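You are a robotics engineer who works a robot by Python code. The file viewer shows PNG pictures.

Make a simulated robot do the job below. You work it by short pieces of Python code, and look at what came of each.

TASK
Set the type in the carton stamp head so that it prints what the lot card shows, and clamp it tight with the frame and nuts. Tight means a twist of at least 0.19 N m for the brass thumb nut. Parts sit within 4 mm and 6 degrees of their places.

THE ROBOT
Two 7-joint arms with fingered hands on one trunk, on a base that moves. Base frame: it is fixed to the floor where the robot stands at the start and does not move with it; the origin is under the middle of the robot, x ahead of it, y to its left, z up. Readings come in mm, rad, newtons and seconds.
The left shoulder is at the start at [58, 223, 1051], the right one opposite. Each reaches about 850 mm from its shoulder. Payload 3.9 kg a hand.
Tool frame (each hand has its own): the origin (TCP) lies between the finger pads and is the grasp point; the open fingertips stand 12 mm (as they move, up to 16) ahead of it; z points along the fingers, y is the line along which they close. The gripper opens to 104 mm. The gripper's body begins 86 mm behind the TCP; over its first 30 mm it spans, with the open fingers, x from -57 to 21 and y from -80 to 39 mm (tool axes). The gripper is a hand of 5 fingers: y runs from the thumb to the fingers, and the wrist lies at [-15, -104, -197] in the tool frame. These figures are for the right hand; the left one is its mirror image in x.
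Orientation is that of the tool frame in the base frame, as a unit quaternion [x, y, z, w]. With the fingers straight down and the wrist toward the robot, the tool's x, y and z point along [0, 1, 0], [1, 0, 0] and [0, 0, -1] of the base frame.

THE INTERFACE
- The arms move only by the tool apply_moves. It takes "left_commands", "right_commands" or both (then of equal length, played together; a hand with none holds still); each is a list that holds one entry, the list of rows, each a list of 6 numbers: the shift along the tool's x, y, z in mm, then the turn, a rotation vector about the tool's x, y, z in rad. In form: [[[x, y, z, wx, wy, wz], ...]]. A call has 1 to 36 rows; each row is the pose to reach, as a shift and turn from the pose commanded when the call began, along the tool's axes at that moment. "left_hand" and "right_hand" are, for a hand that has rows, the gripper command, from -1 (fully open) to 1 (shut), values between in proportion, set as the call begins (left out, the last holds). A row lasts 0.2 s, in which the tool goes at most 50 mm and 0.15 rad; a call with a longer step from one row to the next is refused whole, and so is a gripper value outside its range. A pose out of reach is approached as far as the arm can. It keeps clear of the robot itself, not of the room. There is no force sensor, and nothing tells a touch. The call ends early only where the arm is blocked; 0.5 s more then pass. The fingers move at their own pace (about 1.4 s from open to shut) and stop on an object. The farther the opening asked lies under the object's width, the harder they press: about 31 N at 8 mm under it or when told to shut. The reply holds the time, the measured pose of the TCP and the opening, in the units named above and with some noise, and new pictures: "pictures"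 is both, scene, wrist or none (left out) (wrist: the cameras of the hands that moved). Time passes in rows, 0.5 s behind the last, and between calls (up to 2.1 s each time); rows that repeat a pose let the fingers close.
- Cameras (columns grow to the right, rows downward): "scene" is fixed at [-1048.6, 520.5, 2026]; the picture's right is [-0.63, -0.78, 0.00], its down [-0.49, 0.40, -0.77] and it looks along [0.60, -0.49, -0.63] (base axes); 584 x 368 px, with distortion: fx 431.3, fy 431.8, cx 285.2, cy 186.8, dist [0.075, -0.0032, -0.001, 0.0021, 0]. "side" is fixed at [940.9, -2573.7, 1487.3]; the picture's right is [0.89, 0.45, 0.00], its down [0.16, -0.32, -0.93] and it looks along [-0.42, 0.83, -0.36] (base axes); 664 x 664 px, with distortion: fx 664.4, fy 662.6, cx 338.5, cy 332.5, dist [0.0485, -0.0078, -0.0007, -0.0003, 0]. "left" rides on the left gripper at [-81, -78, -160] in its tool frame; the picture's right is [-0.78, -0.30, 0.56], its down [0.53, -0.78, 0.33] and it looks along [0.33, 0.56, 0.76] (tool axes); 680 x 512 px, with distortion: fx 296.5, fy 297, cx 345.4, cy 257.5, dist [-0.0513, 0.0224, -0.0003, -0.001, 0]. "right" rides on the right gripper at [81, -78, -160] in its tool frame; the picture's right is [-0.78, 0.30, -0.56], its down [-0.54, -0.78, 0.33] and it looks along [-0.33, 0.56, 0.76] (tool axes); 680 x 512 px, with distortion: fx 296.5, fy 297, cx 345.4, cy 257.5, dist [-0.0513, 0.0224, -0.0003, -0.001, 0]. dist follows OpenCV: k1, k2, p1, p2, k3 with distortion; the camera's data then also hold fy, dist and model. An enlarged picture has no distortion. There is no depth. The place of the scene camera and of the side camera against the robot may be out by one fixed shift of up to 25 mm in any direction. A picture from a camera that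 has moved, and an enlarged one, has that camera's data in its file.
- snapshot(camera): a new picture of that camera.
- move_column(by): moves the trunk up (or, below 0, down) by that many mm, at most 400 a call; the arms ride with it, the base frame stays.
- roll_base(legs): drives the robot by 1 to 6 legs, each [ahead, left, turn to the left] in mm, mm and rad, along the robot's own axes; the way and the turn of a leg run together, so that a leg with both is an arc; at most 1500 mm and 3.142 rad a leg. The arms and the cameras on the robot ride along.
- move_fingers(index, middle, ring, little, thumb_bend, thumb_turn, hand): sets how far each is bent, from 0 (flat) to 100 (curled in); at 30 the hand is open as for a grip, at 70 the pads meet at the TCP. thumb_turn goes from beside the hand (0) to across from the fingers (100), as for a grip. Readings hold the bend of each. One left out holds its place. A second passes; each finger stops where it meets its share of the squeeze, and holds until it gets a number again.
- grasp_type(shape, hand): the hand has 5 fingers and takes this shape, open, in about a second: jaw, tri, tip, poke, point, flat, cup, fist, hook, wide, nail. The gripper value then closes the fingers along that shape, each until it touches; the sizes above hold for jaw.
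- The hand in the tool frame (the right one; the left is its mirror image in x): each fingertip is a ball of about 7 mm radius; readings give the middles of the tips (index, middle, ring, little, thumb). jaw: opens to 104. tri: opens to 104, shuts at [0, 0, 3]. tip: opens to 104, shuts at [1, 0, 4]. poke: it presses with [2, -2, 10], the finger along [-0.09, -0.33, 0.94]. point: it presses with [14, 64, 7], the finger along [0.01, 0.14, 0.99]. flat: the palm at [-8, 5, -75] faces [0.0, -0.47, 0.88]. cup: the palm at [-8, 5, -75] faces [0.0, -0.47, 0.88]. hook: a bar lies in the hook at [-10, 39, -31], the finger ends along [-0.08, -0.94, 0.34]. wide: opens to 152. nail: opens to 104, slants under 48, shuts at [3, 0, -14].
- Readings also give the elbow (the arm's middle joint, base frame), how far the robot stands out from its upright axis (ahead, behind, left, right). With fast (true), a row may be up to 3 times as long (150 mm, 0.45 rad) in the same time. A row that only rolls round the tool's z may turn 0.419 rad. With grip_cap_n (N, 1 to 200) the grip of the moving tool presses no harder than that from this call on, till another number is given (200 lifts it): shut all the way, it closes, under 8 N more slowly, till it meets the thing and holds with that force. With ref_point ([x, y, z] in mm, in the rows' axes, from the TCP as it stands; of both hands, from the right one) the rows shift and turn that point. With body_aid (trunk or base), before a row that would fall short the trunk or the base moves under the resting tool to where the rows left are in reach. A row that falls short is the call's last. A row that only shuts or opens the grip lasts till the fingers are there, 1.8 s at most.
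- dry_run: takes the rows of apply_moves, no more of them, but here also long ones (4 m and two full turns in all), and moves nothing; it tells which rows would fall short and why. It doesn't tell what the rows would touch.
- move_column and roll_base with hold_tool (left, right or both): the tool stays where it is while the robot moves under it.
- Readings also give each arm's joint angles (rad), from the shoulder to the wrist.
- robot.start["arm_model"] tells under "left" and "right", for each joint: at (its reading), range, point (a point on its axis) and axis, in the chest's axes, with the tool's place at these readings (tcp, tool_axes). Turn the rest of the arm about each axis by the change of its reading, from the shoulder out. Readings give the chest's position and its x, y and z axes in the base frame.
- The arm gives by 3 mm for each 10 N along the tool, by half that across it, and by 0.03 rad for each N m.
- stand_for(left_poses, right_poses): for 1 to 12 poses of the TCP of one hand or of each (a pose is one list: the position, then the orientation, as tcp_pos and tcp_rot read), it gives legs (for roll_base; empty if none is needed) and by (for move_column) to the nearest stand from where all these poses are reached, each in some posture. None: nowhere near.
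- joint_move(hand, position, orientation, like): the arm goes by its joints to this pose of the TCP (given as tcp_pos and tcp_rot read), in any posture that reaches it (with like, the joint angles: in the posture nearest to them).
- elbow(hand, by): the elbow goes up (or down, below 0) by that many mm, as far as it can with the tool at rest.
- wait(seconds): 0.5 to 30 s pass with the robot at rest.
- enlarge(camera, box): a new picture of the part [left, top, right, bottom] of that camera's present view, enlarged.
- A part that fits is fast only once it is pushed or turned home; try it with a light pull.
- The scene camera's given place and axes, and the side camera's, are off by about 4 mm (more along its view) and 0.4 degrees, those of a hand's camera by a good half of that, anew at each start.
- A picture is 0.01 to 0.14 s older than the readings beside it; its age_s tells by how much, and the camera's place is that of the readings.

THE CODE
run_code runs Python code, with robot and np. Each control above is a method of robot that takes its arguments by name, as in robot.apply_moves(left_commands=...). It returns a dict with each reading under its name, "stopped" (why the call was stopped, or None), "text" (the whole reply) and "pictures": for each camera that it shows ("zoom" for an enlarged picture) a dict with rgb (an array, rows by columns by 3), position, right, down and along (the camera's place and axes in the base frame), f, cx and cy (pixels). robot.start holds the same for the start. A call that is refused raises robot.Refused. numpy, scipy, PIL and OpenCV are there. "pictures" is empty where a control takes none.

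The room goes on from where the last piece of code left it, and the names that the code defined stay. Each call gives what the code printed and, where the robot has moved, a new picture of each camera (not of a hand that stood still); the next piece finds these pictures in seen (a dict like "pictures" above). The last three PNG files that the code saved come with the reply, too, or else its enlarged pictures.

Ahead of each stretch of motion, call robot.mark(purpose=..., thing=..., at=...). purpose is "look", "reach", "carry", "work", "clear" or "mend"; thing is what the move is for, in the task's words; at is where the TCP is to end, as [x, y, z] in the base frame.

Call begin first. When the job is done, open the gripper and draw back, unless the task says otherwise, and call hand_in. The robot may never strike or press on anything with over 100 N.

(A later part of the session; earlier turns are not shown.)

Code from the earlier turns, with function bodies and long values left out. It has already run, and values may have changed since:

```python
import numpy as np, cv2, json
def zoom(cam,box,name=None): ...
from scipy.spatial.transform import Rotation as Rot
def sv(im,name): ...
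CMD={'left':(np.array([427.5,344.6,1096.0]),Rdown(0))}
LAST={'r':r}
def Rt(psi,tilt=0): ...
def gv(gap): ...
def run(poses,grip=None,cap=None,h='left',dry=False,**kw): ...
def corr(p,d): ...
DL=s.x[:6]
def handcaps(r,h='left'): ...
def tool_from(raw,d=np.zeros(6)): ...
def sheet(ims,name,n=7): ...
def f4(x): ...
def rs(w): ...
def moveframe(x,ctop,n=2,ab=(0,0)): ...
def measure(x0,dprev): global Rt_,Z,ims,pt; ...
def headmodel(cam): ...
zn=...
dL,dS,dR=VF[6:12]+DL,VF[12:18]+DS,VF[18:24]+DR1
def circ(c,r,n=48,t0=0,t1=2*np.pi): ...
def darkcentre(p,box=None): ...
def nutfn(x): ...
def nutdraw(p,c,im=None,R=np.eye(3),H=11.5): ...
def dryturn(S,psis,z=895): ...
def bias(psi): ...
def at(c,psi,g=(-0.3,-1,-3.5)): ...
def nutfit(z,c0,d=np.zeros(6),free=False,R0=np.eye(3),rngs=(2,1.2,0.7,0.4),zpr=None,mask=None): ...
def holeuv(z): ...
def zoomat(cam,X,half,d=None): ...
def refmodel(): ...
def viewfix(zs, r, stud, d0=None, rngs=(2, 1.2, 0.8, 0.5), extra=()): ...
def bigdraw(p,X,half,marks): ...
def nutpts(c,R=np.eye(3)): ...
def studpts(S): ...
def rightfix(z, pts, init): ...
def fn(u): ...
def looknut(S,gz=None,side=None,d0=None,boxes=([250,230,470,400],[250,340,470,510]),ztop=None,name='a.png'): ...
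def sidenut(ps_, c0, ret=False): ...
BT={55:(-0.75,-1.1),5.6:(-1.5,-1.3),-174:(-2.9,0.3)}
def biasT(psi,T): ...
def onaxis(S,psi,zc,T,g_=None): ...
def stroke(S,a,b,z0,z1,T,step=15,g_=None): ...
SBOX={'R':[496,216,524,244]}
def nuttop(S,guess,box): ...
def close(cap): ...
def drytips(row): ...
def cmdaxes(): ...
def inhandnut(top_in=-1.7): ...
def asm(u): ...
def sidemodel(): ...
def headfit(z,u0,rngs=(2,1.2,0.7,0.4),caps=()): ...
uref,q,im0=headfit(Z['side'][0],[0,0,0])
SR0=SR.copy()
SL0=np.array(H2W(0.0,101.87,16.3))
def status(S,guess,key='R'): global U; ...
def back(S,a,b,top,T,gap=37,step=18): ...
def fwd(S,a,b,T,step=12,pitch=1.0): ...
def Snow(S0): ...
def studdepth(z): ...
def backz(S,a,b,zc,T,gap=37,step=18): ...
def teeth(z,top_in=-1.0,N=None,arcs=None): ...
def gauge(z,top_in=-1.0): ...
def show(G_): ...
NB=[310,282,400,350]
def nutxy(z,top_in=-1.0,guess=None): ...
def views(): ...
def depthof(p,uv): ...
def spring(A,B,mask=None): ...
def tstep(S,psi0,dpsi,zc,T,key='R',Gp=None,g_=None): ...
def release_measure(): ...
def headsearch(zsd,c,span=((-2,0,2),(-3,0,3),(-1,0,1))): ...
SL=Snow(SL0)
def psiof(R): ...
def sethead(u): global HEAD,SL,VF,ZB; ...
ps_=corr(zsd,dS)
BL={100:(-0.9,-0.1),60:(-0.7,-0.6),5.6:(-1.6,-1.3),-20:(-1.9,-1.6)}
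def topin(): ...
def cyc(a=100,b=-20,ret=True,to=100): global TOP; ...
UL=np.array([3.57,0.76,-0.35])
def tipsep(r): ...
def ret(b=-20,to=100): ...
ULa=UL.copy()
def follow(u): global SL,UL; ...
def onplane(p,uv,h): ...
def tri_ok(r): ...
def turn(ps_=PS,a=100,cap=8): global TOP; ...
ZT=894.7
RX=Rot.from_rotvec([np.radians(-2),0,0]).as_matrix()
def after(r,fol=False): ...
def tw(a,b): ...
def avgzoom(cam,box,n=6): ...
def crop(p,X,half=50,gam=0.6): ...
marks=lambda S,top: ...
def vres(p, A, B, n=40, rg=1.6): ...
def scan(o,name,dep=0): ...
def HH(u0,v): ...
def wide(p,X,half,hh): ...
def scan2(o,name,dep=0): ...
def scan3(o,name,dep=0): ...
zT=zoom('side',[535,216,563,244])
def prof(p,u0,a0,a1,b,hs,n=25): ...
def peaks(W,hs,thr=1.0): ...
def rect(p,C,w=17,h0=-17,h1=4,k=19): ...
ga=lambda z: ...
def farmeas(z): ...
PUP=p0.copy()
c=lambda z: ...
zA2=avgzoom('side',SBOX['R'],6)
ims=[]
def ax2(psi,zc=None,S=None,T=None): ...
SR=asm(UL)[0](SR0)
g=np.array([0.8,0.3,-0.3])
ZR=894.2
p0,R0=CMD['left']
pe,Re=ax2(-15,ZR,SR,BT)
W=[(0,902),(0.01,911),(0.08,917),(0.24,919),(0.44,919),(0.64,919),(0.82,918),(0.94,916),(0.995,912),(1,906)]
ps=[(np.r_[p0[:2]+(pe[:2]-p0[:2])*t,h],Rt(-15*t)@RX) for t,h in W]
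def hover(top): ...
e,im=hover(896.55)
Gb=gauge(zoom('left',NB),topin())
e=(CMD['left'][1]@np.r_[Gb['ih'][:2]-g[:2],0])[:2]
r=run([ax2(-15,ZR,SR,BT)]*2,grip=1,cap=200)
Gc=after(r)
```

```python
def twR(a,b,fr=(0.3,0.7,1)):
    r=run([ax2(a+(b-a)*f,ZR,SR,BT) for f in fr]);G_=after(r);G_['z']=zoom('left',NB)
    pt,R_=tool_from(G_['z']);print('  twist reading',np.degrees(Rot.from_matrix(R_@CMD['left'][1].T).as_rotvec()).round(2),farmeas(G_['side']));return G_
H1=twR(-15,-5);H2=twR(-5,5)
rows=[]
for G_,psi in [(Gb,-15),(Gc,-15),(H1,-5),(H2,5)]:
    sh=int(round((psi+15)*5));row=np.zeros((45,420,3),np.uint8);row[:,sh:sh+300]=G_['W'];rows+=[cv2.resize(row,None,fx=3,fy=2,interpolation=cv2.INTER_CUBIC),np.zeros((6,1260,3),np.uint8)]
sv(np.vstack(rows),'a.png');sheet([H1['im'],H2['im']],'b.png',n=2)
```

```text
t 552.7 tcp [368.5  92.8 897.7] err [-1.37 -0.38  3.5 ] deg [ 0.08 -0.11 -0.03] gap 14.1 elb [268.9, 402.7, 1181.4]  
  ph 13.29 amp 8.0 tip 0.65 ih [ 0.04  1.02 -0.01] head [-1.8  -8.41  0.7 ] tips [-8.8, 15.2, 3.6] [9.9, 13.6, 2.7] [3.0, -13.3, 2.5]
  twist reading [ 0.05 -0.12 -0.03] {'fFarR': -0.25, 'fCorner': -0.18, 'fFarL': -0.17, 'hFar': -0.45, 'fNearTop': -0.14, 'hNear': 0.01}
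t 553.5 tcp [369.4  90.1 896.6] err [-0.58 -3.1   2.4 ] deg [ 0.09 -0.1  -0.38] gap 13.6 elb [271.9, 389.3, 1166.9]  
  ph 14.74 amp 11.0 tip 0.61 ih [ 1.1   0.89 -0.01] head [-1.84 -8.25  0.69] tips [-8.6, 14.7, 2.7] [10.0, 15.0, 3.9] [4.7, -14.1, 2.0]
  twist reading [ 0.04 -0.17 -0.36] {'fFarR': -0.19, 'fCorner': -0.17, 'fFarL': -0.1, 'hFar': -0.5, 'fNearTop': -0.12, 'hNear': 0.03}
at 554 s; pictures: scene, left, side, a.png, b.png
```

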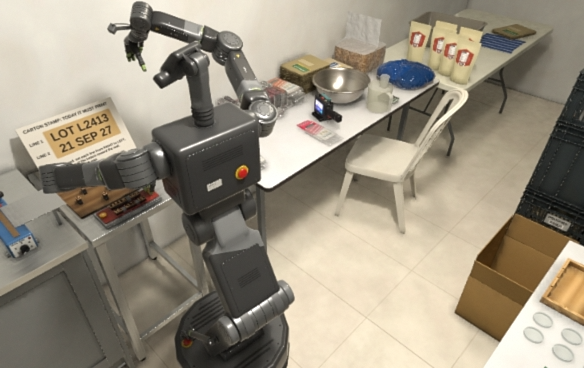

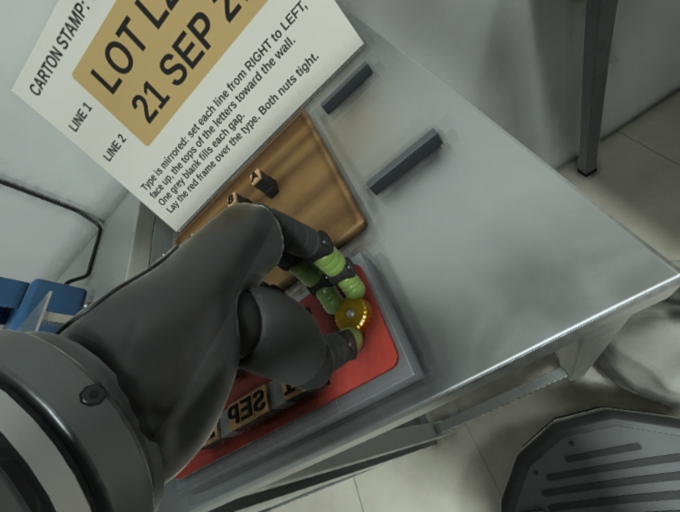

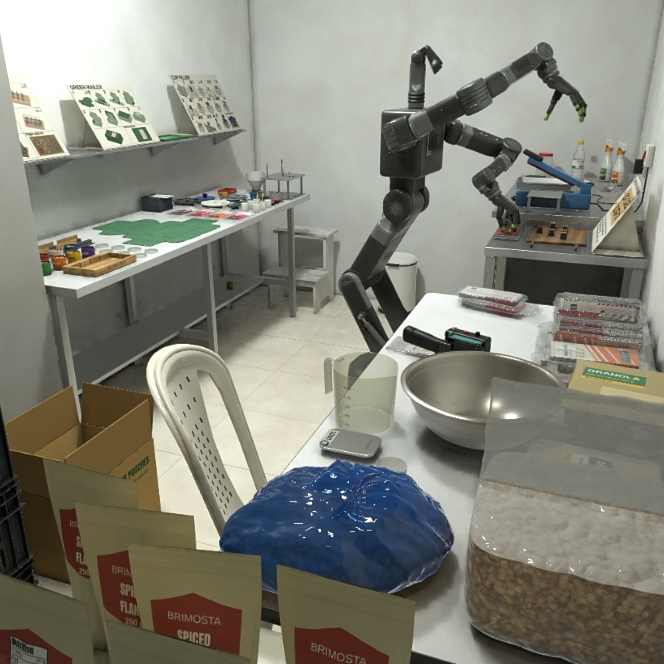

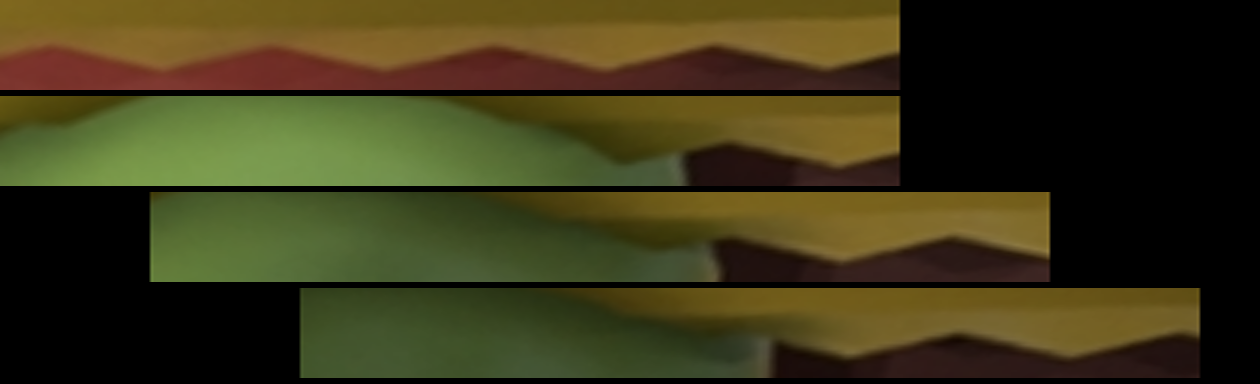

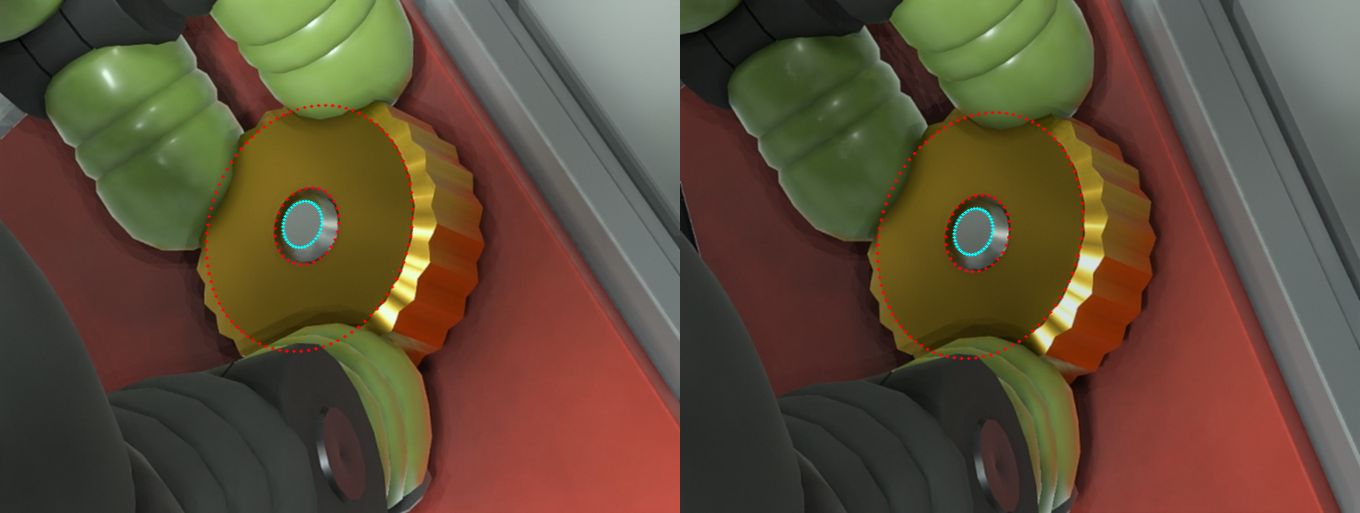

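```python
H3=twR(5,15)
rows=[]
for G_,psi in [(H2,5),(H3,15)]:
    sh=int(round((psi-5)*5));row=np.zeros((45,420,3),np.uint8);row[:,sh:sh+300]=G_['W'];rows+=[cv2.resize(row,None,fx=3,fy=2,interpolation=cv2.INTER_CUBIC),np.zeros((6,1260,3),np.uint8)]
sv(np.vstack(rows),'a.png');sheet([H2['im'],H3['im']],'b.png',n=2)
```

```text
t 554.8 tcp [369.8  90.5 896.7] err [-0.06 -2.56  2.5 ] deg [-0.17 -0.06 -0.46] gap 13.6 elb [278.4, 372.5, 1155.7]  
  ph 14.33 amp 10.2 tip 0.66 ih [ 0.5   0.41 -0.04] head [-1.82 -8.24  0.72] tips [-9.6, 13.5, 2.9] [6.8, 15.0, 3.7] [4.4, -15.2, 2.2]
  twist reading [-0.21 -0.08 -0.53] {'fFarR': -0.2, 'fCorner': -0.15, 'fFarL': -0.07, 'hFar': -0.46, 'fNearTop': -0.06, 'hNear': 0.05}
at 555 s; pictures: scene, left, side, a.png, b.png
```

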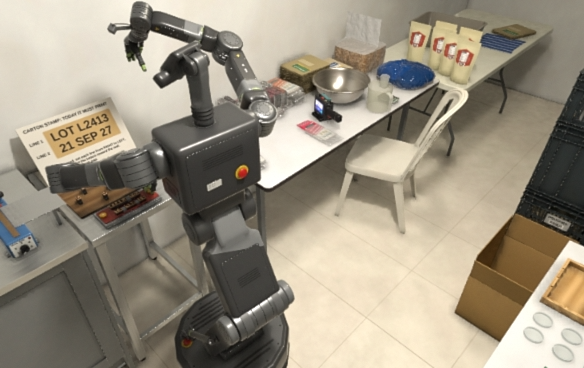

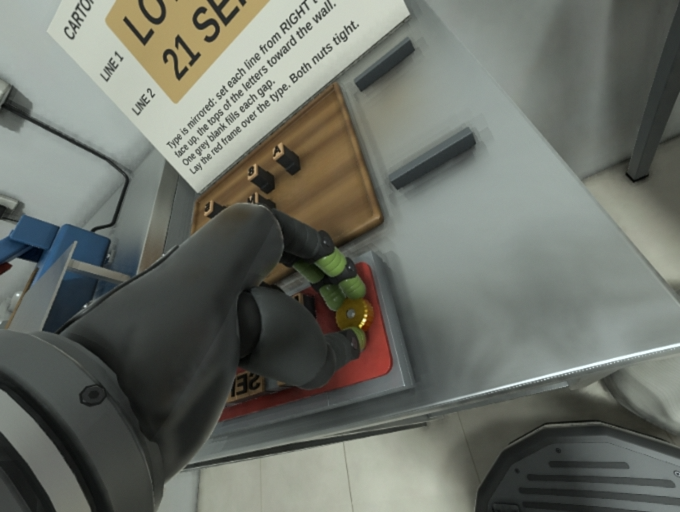

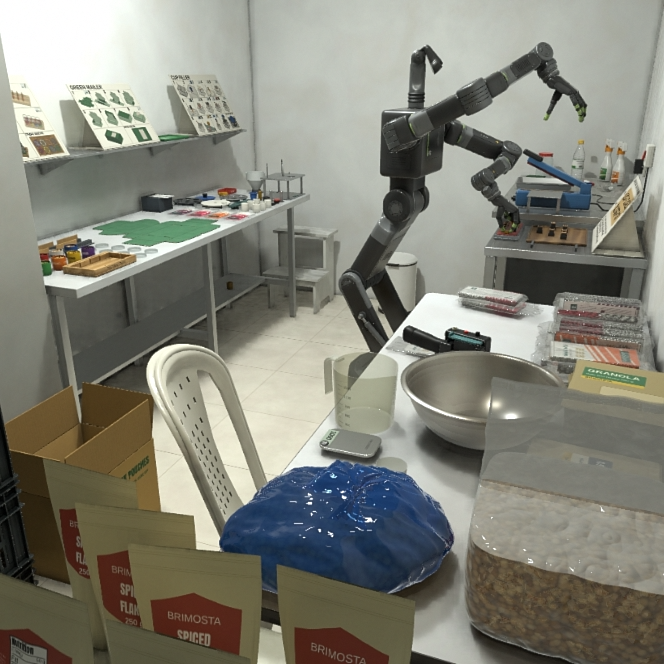

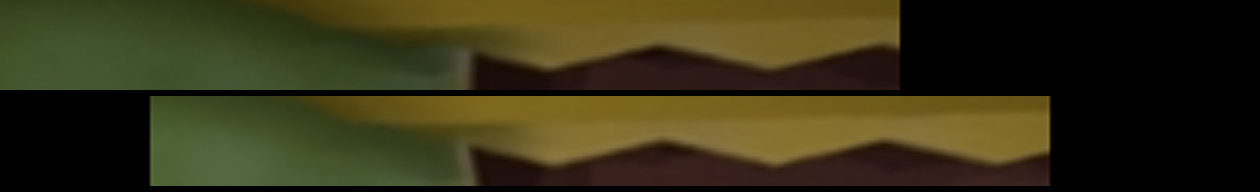

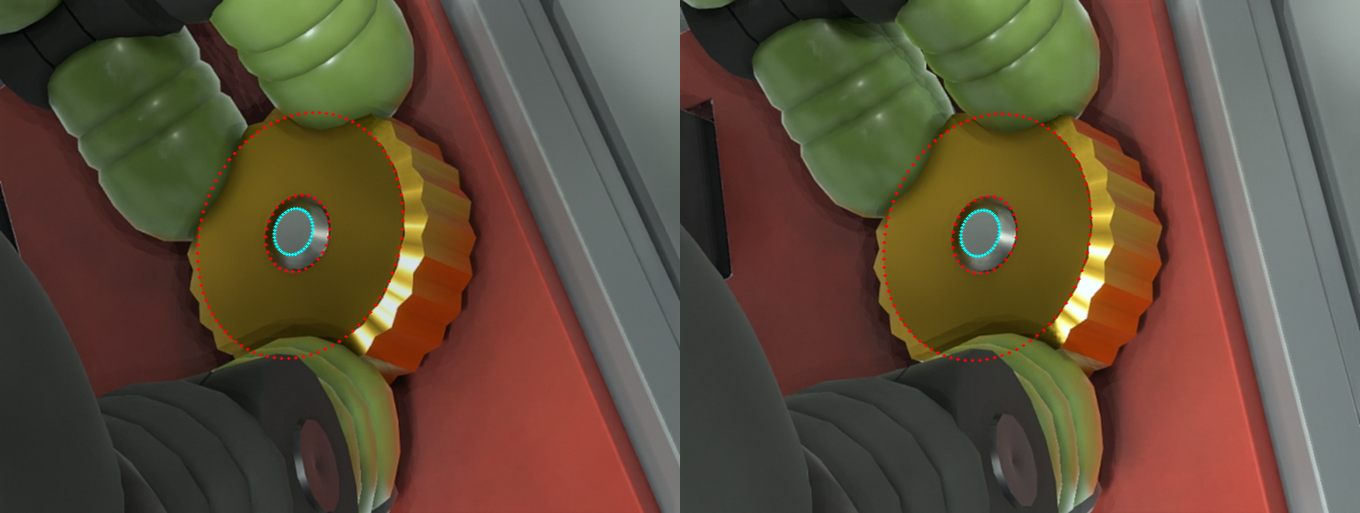

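```python
H4=twR(15,27)
rows=[]
for G_,psi in [(H3,15),(H4,27)]:
    sh=int(round((psi-15)*5));row=np.zeros((45,420,3),np.uint8);row[:,sh:sh+300]=G_['W'];rows+=[cv2.resize(row,None,fx=3,fy=2,interpolation=cv2.INTER_CUBIC),np.zeros((6,1260,3),np.uint8)]
sv(np.vstack(rows),'a.png');sheet([H3['im'],H4['im']],'b.png',n=2)
```

```text
t 555.8 tcp [369.8  90.1 896.3] err [ 0.09 -2.81  2.1 ] deg [ 0.03  0.01 -0.91] gap 13.8 elb [278.1, 352.8, 1139.5]  
  ph 13.67 amp 16.1 tip 0.67 ih [ 1.03  0.61 -0.04] head [-1.74 -8.47  0.78] tips [-10.2, 13.6, 2.7] [7.4, 16.9, 4.6] [3.8, -13.6, 2.3]
  twist reading [-0.16 -0.05 -0.95] {'fFarR': -0.1, 'fCorner': -0.19, 'fFarL': -0.07, 'hFar': -0.47, 'fNearTop': -0.14, 'hNear': 0.01}
at 556 s; pictures: scene, left, side, a.png, b.png
```

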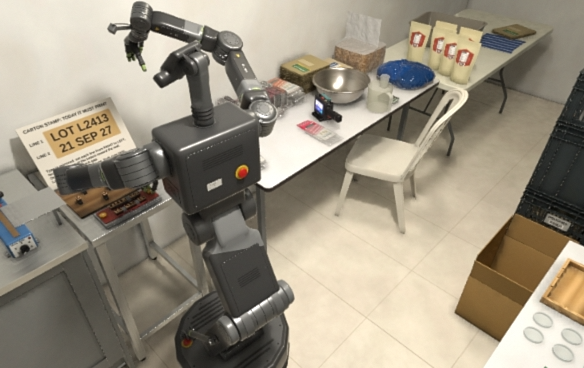

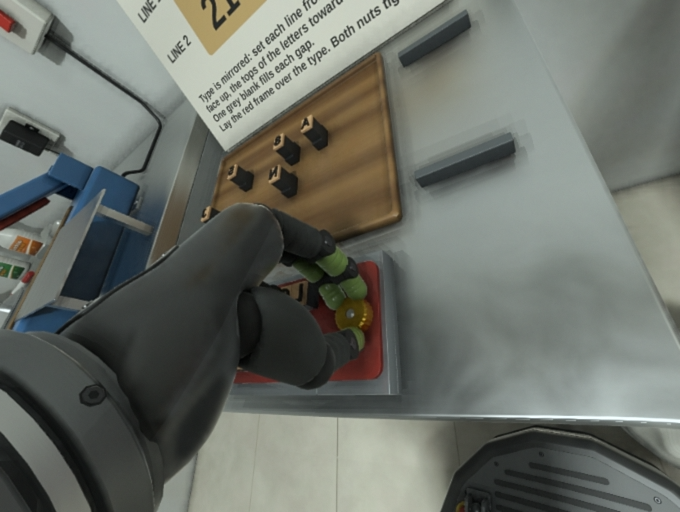

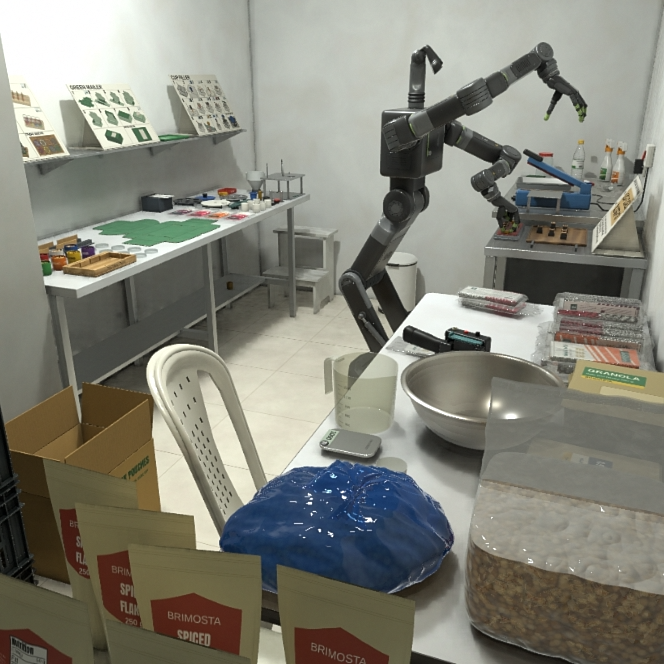

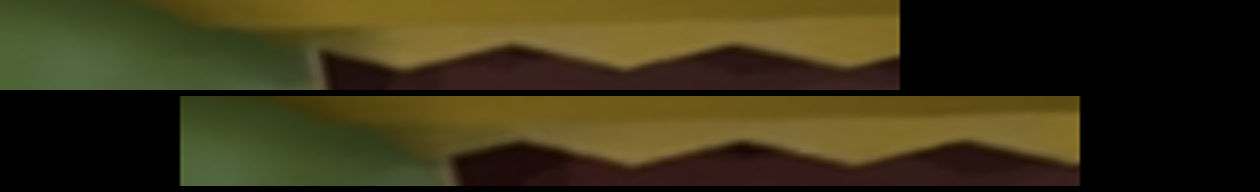

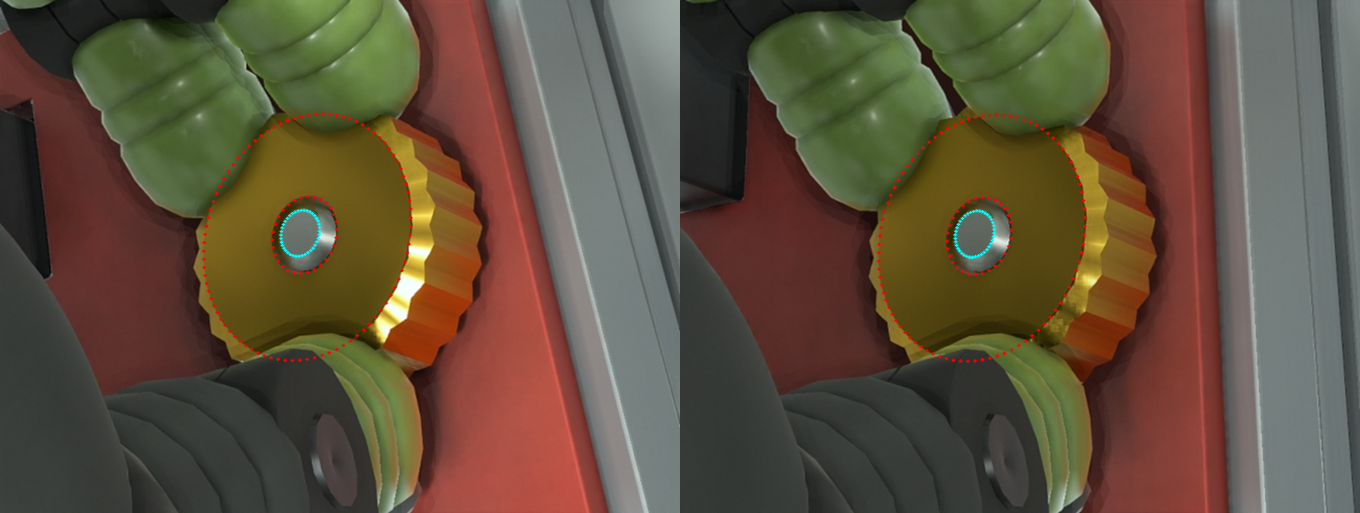

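```python
H5=twR(27,37)
rows=[]
for G_,psi in [(H4,27),(H5,37)]:
    sh=int(round((psi-27)*5));row=np.zeros((45,420,3),np.uint8);row[:,sh:sh+300]=G_['W'];rows+=[cv2.resize(row,None,fx=3,fy=2,interpolation=cv2.INTER_CUBIC),np.zeros((6,1260,3),np.uint8)]
sv(np.vstack(rows),'a.png');sheet([H4['im'],H5['im']],'b.png',n=2)
```

```text
t 556.9 tcp [367.1  92.3 897.6] err [-2.47 -0.52  3.4 ] deg [-0.07  0.01 -0.23] gap 12.2 elb [282.4, 338.1, 1126.7]  
  ph 0.0 amp 0.0 tip -0.61 ih [4.   3.24 0.05] head [-1.99 -8.88  0.32] tips [-4.8, 2.7, -2.1] [10.1, 3.8, -1.1] [-14.3, 8.7, -8.3]
  twist reading [ 0.05 -0.04 -0.05] {'fFarR': 0.14, 'fCorner': 1.0, 'fFarL': -0.58, 'hFar': -0.93, 'fNearTop': 0.44, 'hNear': -0.03}
at 557 s; pictures: scene, left, side, a.png, b.png
```

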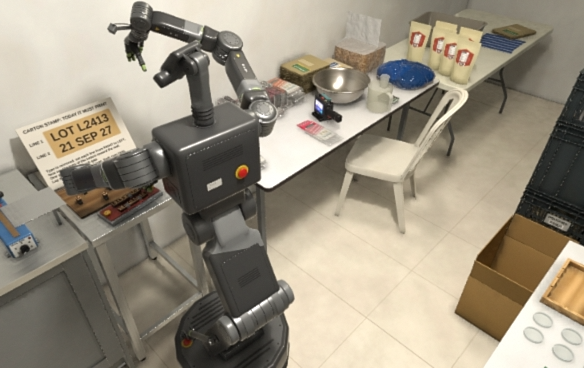

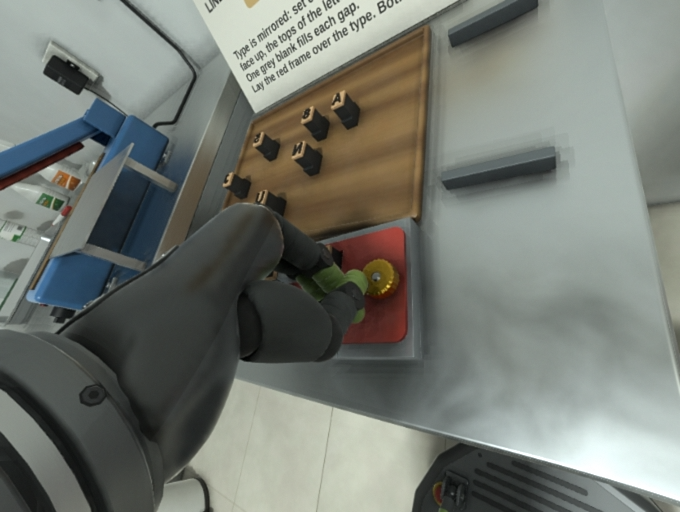

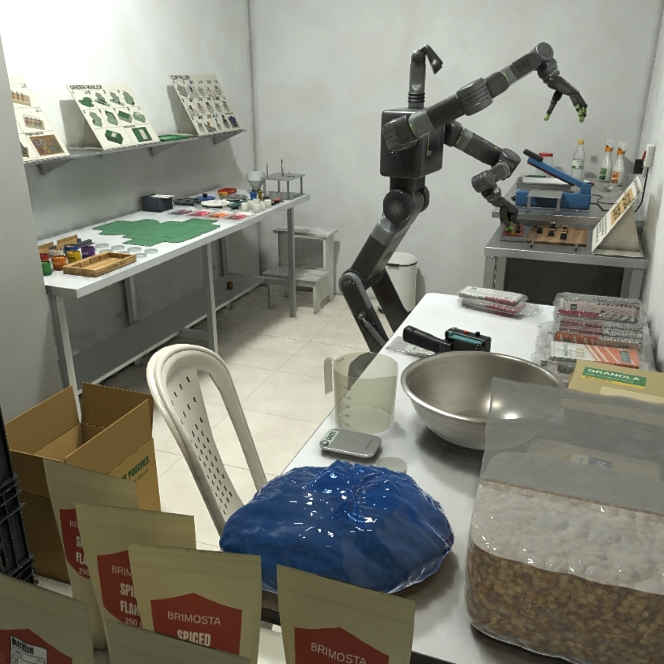

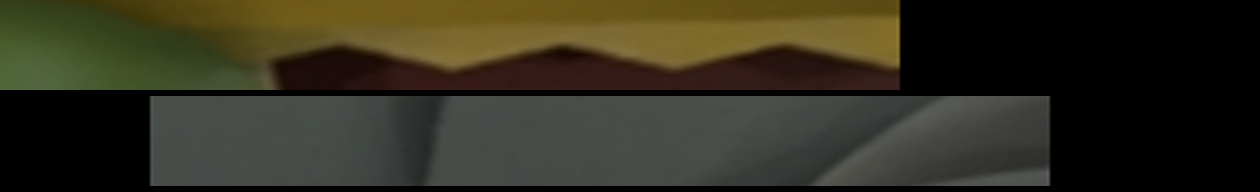

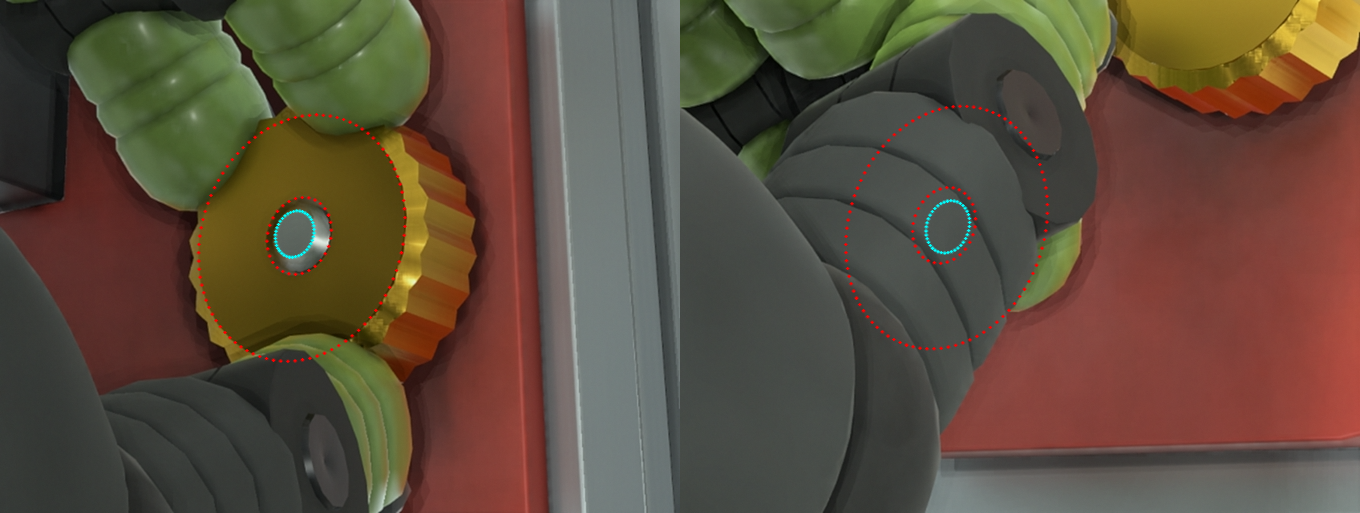

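```python
r=LAST['r'];print(r['left_fingertips'])
zW=zoom('side',[485,205,585,255]);zsd=zoom('side',[498,216,528,244]);zh=zoom('left',[300,190,460,370])
sv(cv2.resize(zW['rgb'],None,fx=2,fy=2,interpolation=cv2.INTER_CUBIC),'a.png');sheet([zsd['rgb'],cv2.resize(zh['rgb'],(664,664))],'b.png',n=2)
raw=robot.snapshot(camera='left')['pictures']['left']
pR=onplane(corr(raw,DL),np.array([377,277.]),896.55);print(pR,tool_from(raw)[0],CMD['left'][0])
```

```text
[[-4.8, 2.7, -2.1], [10.1, 3.8, -1.1], [24.9, -4.1, -65.6], [36.8, -6.0, -70.2], [-14.3, 8.7, -8.3]]
[395.89  76.79 896.55] [369.86  89.2  897.51] [369.57  92.82 894.2 ]
at 557 s; pictures: a.png, b.png
```

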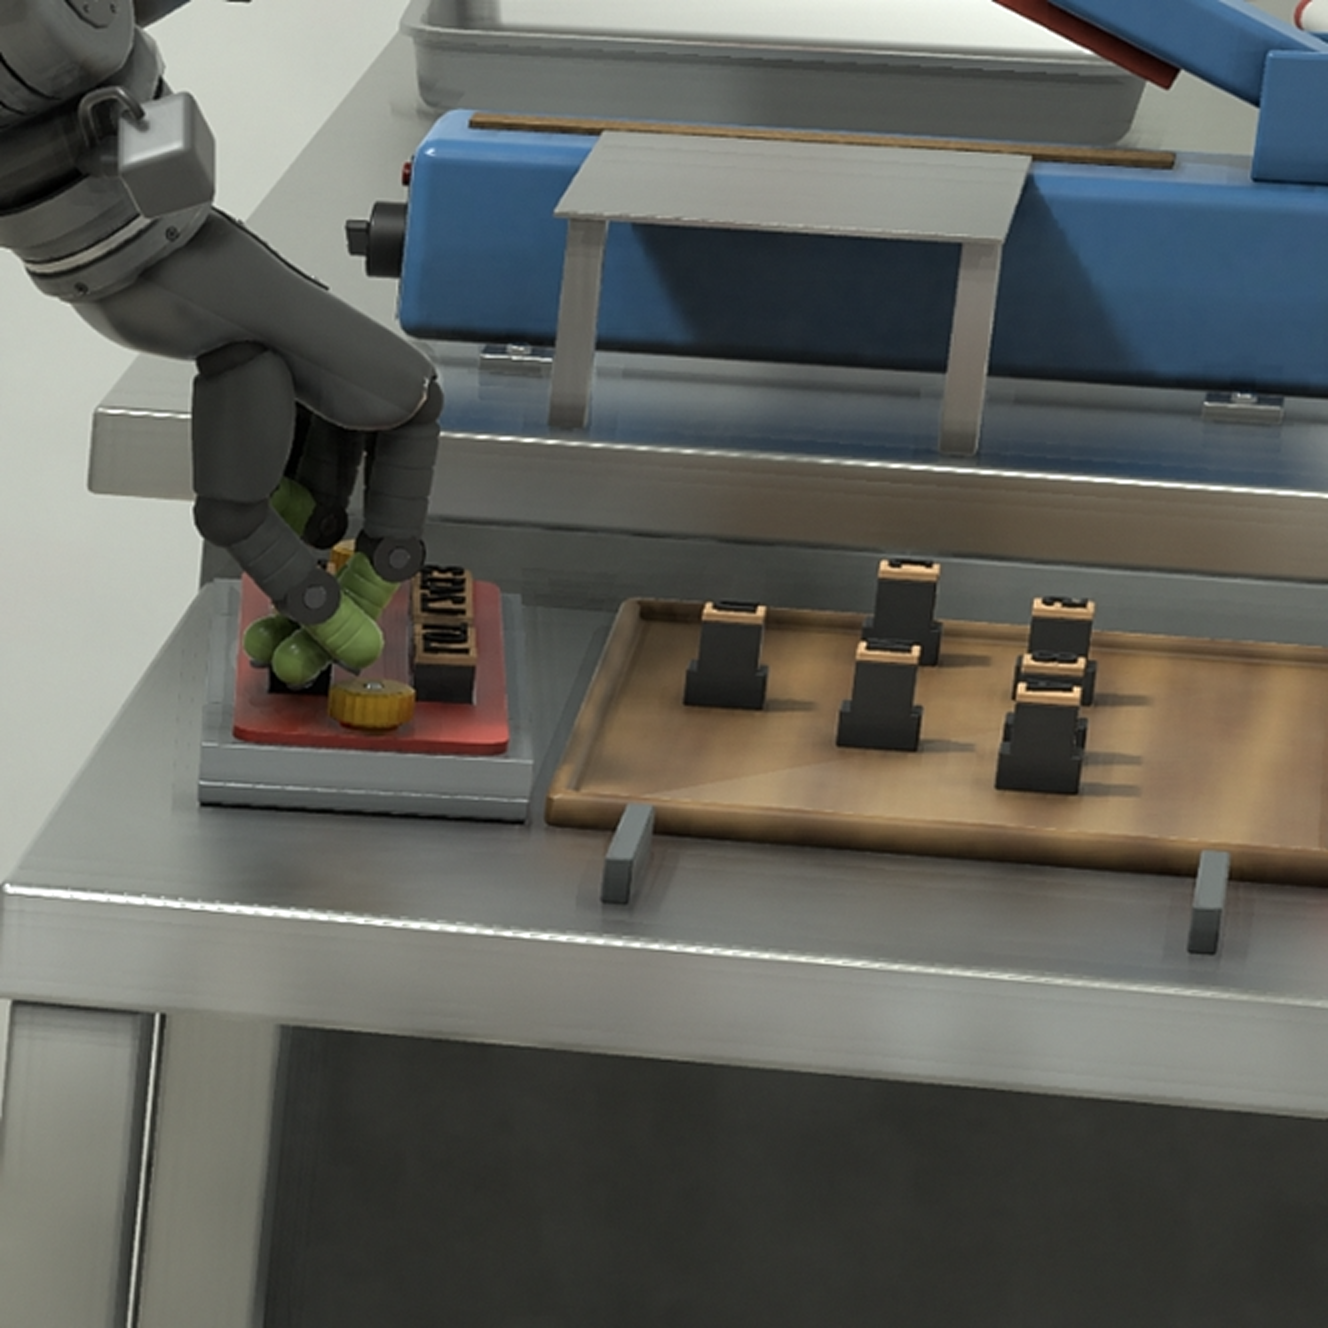

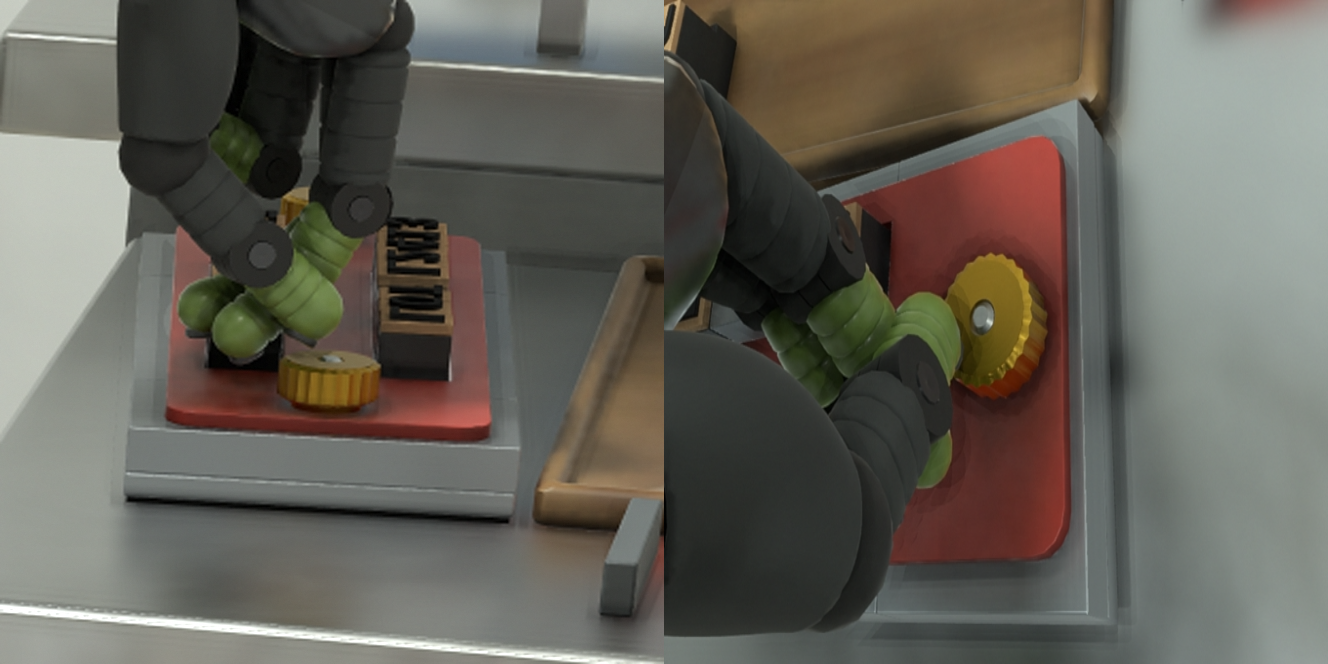

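```python
best=[]
for u0 in ([12,-19,7],[11,-21,8],[13,-22,8.5],[12,-23,7.5]):
    u,q,imh=headfit(zsd,np.array(u0,float)+uref,caps=handcaps(r),rngs=(4,3,2,1.2,0.7,0.4));print((u-uref).round(2),q);best.append((q['n']*q['inl'],u-uref,imh))
best.sort(key=lambda b:-b[0]);Un=best[0][1];print('studs',asm(Un)[0]([SR0,SL0]).round(1))
def gaugeat(X,half=45):
    # the gauge for a nut that is not in the hand
    global nutxy
    z=zoomat('left',X,half,d=DL);p=corr(z,DL);x,q,im=nutfit(z,X,rngs=(3,2,1,0.5));c=p['position'];x=c+(x-c)*(X[2]-c[2])/(x[2]-c[2]);old=nutxy
    nutxy=lambda z_,t:(x,p,x,im,q)
    try: return gauge(z)
    finally: nutxy=old
Gr2=gaugeat(pR+[0,0,0.8]);print(show(Gr2))
zT2=zoom('side',[535,216,563,244]);print('tray picture shift',cv2.phaseCorrelate(zT['rgb'][200:430].mean(2),zT2['rgb'][200:430].mean(2)))
sheet([best[0][2],cv2.resize(Gr2['im'],(880,664))[:,108:772]],'a.png',n=2)
```

```text
[ 12.98 -23.83   7.18] {'n': 314, 'med': 0.129, 'inl': 0.54}
[ 12.98 -23.83   7.18] {'n': 320, 'med': 0.147, 'inl': 0.56}
[ 13.02 -23.83   7.16] {'n': 308, 'med': 0.135, 'inl': 0.59}
[ 12.99 -23.84   7.18] {'n': 304, 'med': 0.13, 'inl': 0.6}
studs [[394.9  78.  897.2]
 [349.9 276.7 897.2]]
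{'ph': 4.09, 'amp': 13.9, 'tip': 0.29, 'ih': array([395.96,  77.75, 897.35]), 'fit': {'n': 79, 'med': 0.094, 'inl': 0.66}}
tray picture shift ((0.49640859852524954, 0.019913050292316825), 0.9939460769211719)
at 557 s; pictures: a.png
```

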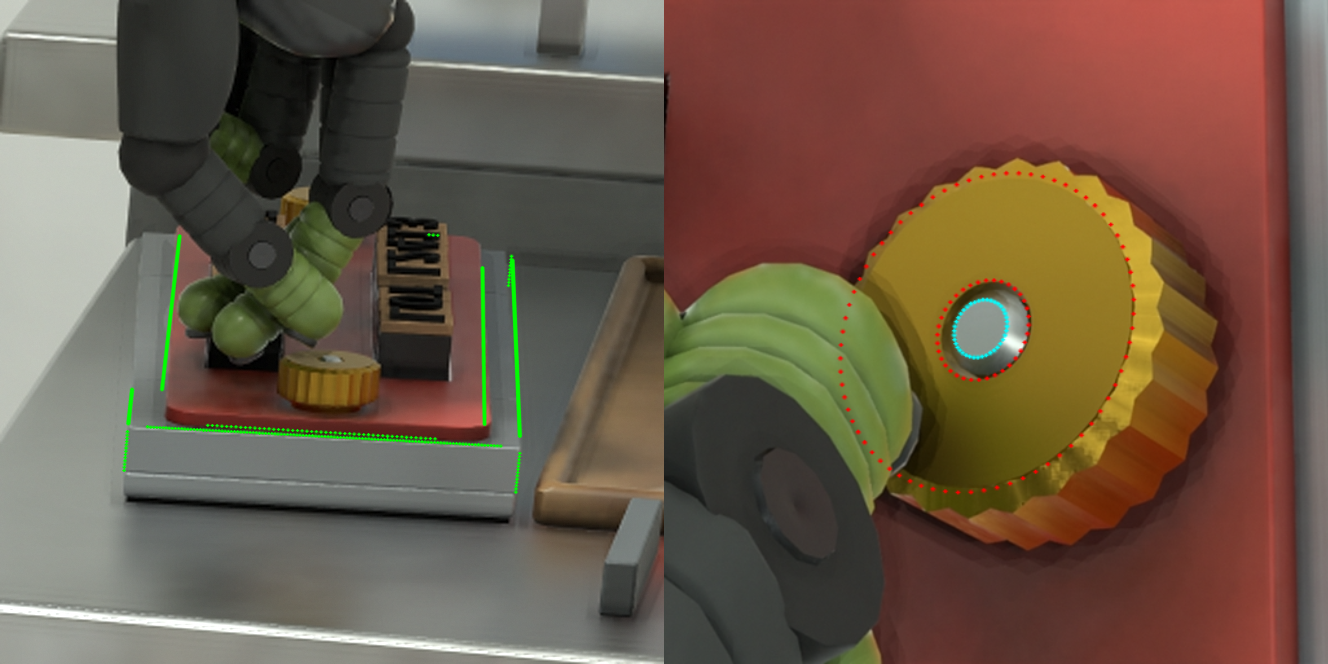

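```python
UL=Un.copy();SR=asm(UL)[0](SR0)+[-0.4,0.8,0];print(SR)
robot.mark(purpose='mend',thing='stamp head',at=[369.3,99.8,896.6])
p0,R0=CMD['left']
r=run([(p0+[0,-1,5],R0),(p0+[0,-2,14],R0),(p0+[1,-2.5,23],R0)])
p0,R0=CMD['left'];pe,Re=ax2(-30,908,SR,BT)
W=[(0.08,918),(0.2,919),(0.32,919),(0.44,919),(0.56,919),(0.68,919),(0.8,918),(0.91,916),(0.98,912),(1,907)]
ps=[(np.r_[p0[:2]+(pe[:2]-p0[:2])*t,h],Rt(37-67*t)@RX) for t,h in W];assert run(ps,dry=True).startswith('every')
r=run(ps,grip=gv(40),cap=20);print(r['left_fingertips'],r['left_joint angles'])
Gh=gaugeat(np.r_[SR[:2],896.55+0.7]);print(show(Gh));pt,R_=tool_from(robot.snapshot(camera='left')['pictures']['left']);print(pt)
e,im=hover(896.55);sheet([Gh['im'],im],'a.png',n=2)
```

```text
[394.5   78.79 897.2 ]
t 559.2 tcp [369.3  89.9 921. ] err [-1.27 -0.42  3.8 ] deg [0.13 0.16 0.03] gap 0.0 elb [291.0, 333.8, 1152.0]  
t 561.6 tcp [394.8  78.2 909.8] err [-0.64 -1.08  2.8 ] deg [-0.23 -0.04 -0.  ] gap 39.3 elb [263.6, 422.8, 1223.7]  
[[-9.5, 26.7, 4.3], [8.6, 26.7, 4.0], [25.4, -7.3, -56.6], [36.2, -7.2, -61.7], [-0.6, -27.5, 3.6]] [1.396, 0.709, -1.991, 2.1, 0.436, -0.908, 1.354]
{'ph': 5.75, 'amp': 18.2, 'tip': 0.18, 'ih': array([395.08,  77.88, 897.25]), 'fit': {'n': 79, 'med': 0.091, 'inl': 0.67}}
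[393.75  76.71 909.45]
{'n': 78, 'med': 0.138, 'inl': 0.65} nut off the axis by [1.08 0.69]
at 562 s; pictures: scene, left, side, a.png
```

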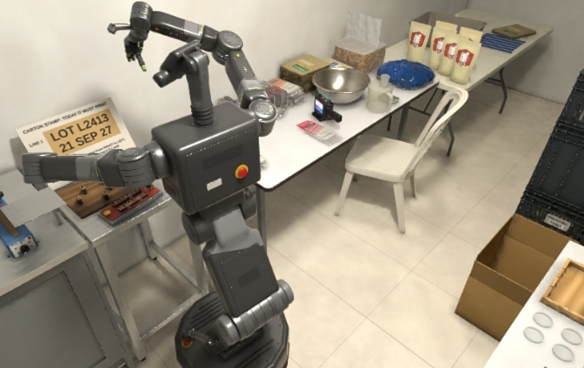

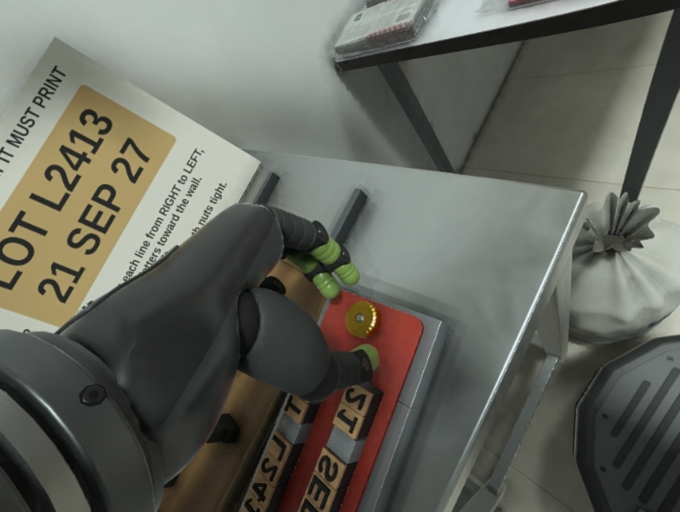

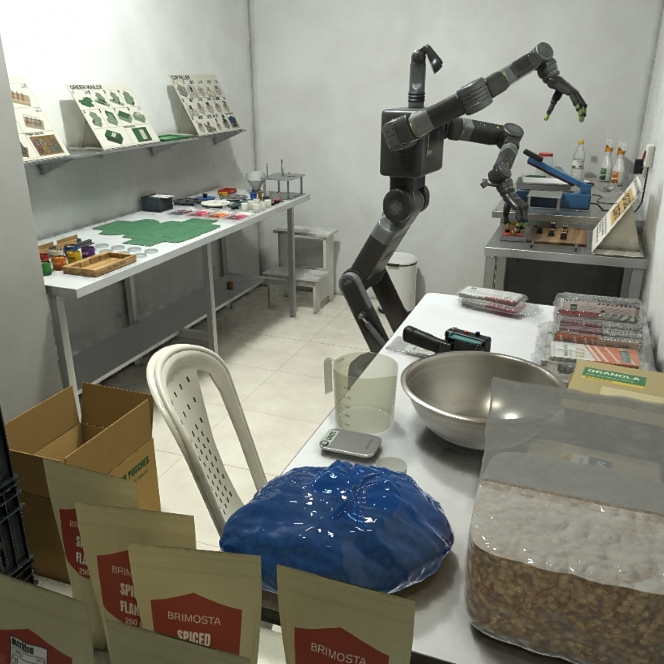

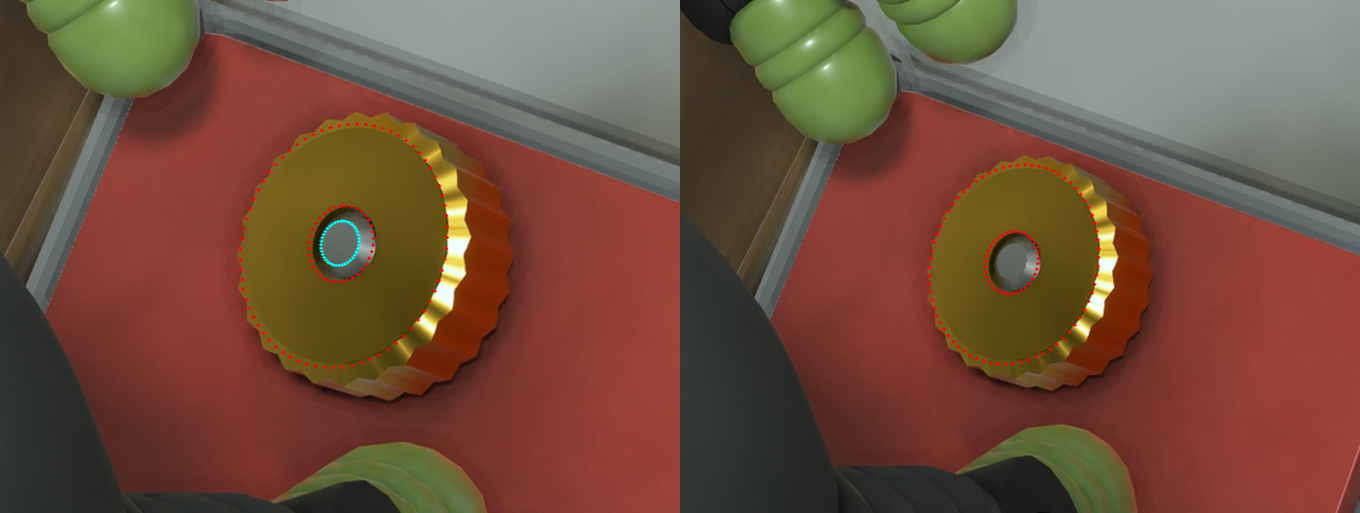

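```python
SR[:2]+=[0.8,0.2];ZR=894.5;TOP=896.55
r=run([ax2(-30,zc,SR,BT) for zc in (901,896.5,ZR)])
Gb=gauge(zoom('left',NB),topin());print(show(Gb))
e=(CMD['left'][1]@np.r_[Gb['ih'][:2]-[1.2,0.5],0])[:2];print(e);assert np.linalg.norm(e)<2.5
SR[:2]+=e
r=run([ax2(-30,ZR,SR,BT)],grip=1,cap=20);Gc=after(r)
assert tri_ok(r)
Sn=asm(UL)[0](SR0);D=(SR0-Sn)*[1,1,0];print(D)
ps=[ax2(-30-7*t,ZR,SR+D*t+D/np.linalg.norm(D)*2.5*min(1,t*5),BT) for t in (0.04,0.12,0.22,0.33,0.44,0.55,0.64,0.7)];assert run(ps,dry=True).startswith('every')
r=run(ps);UL=UL*0.33
zsd=zoom('side',SBOX['R']);best=[]
for u0 in ([4.5,-8,2.4],[3.5,-10,2.4],[5.5,-7,1.5]):
    u,q,imh=headfit(zsd,np.array(u0,float)+uref,caps=handcaps(r),rngs=(3,2,1.2,0.7,0.4));print((u-uref).round(2),q);best.append((q['n']*q['inl'],u-uref,imh))
best.sort(key=lambda b:-b[0]);UL=best[0][1];print('studs off',(asm(UL)[0]([SR0,SL0])-[SR0,SL0]).round(1))
Gd=gauge(zoom('left',NB),topin());print(show(Gd),r['left_fingertips'])
sheet([best[0][2],cv2.resize(Gd['im'],(880,664))[:,108:772]],'a.png',n=2)
```

```text
t 562.5 tcp [395.7  77.9 897.7] err [-0.54 -1.58  3.2 ] deg [-0.23 -0.04  0.15] gap 39.3 elb [264.7, 420.2, 1215.5]  
{'ph': 5.82, 'amp': 18.7, 'tip': 0.71, 'ih': array([ 1.25, -0.26,  0.23]), 'fit': {'n': 101, 'med': 0.034, 'inl': 0.99}}
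[-0.63  0.42]
t 563.9 tcp [394.4  78.5 897.5] err [-1.21 -1.41  3.  ] deg [-0.23 -0.04  0.15] gap 18.2 elb [262.4, 421.8, 1212.1]  
  ph 5.72 amp 17.6 tip 0.64 ih [1.29 1.36 0.3 ] head [ 12.77 -23.89   7.2 ] tips [-8.9, 15.4, 3.9] [9.1, 15.8, 4.3] [-1.8, -15.1, 2.8]
[-25.58  21.83   0.  ]
t 565.8 tcp [375.3  94.3 897.9] err [-0.47 -2.53  3.4 ] deg [-0.11 -0.43  0.34] gap 16.7 elb [247.5, 440.3, 1217.8]  
[ 3.55 -8.5   1.95] {'n': 306, 'med': 0.191, 'inl': 0.52}
[ 1.8  -9.08  3.74] {'n': 401, 'med': 0.201, 'inl': 0.5}
[ 5.51 -8.21  1.11] {'n': 304, 'med': 0.204, 'inl': 0.49}
studs off [[ 8.4 -8.2  0. ]
 [-4.8 -9.9  0. ]]
{'ph': 2.33, 'amp': 13.6, 'tip': 0.65, 'ih': array([0.11, 1.74, 0.33]), 'fit': {'n': 86, 'med': 0.032, 'inl': 0.99}} [[-9.7, 17.1, 3.6], [9.1, 15.8, 4.3], [25.2, -5.1, -66.3], [37.8, -5.0, -70.9], [-1.8, -13.9, 2.1]]
at 566 s; pictures: scene, left, side, a.png
```

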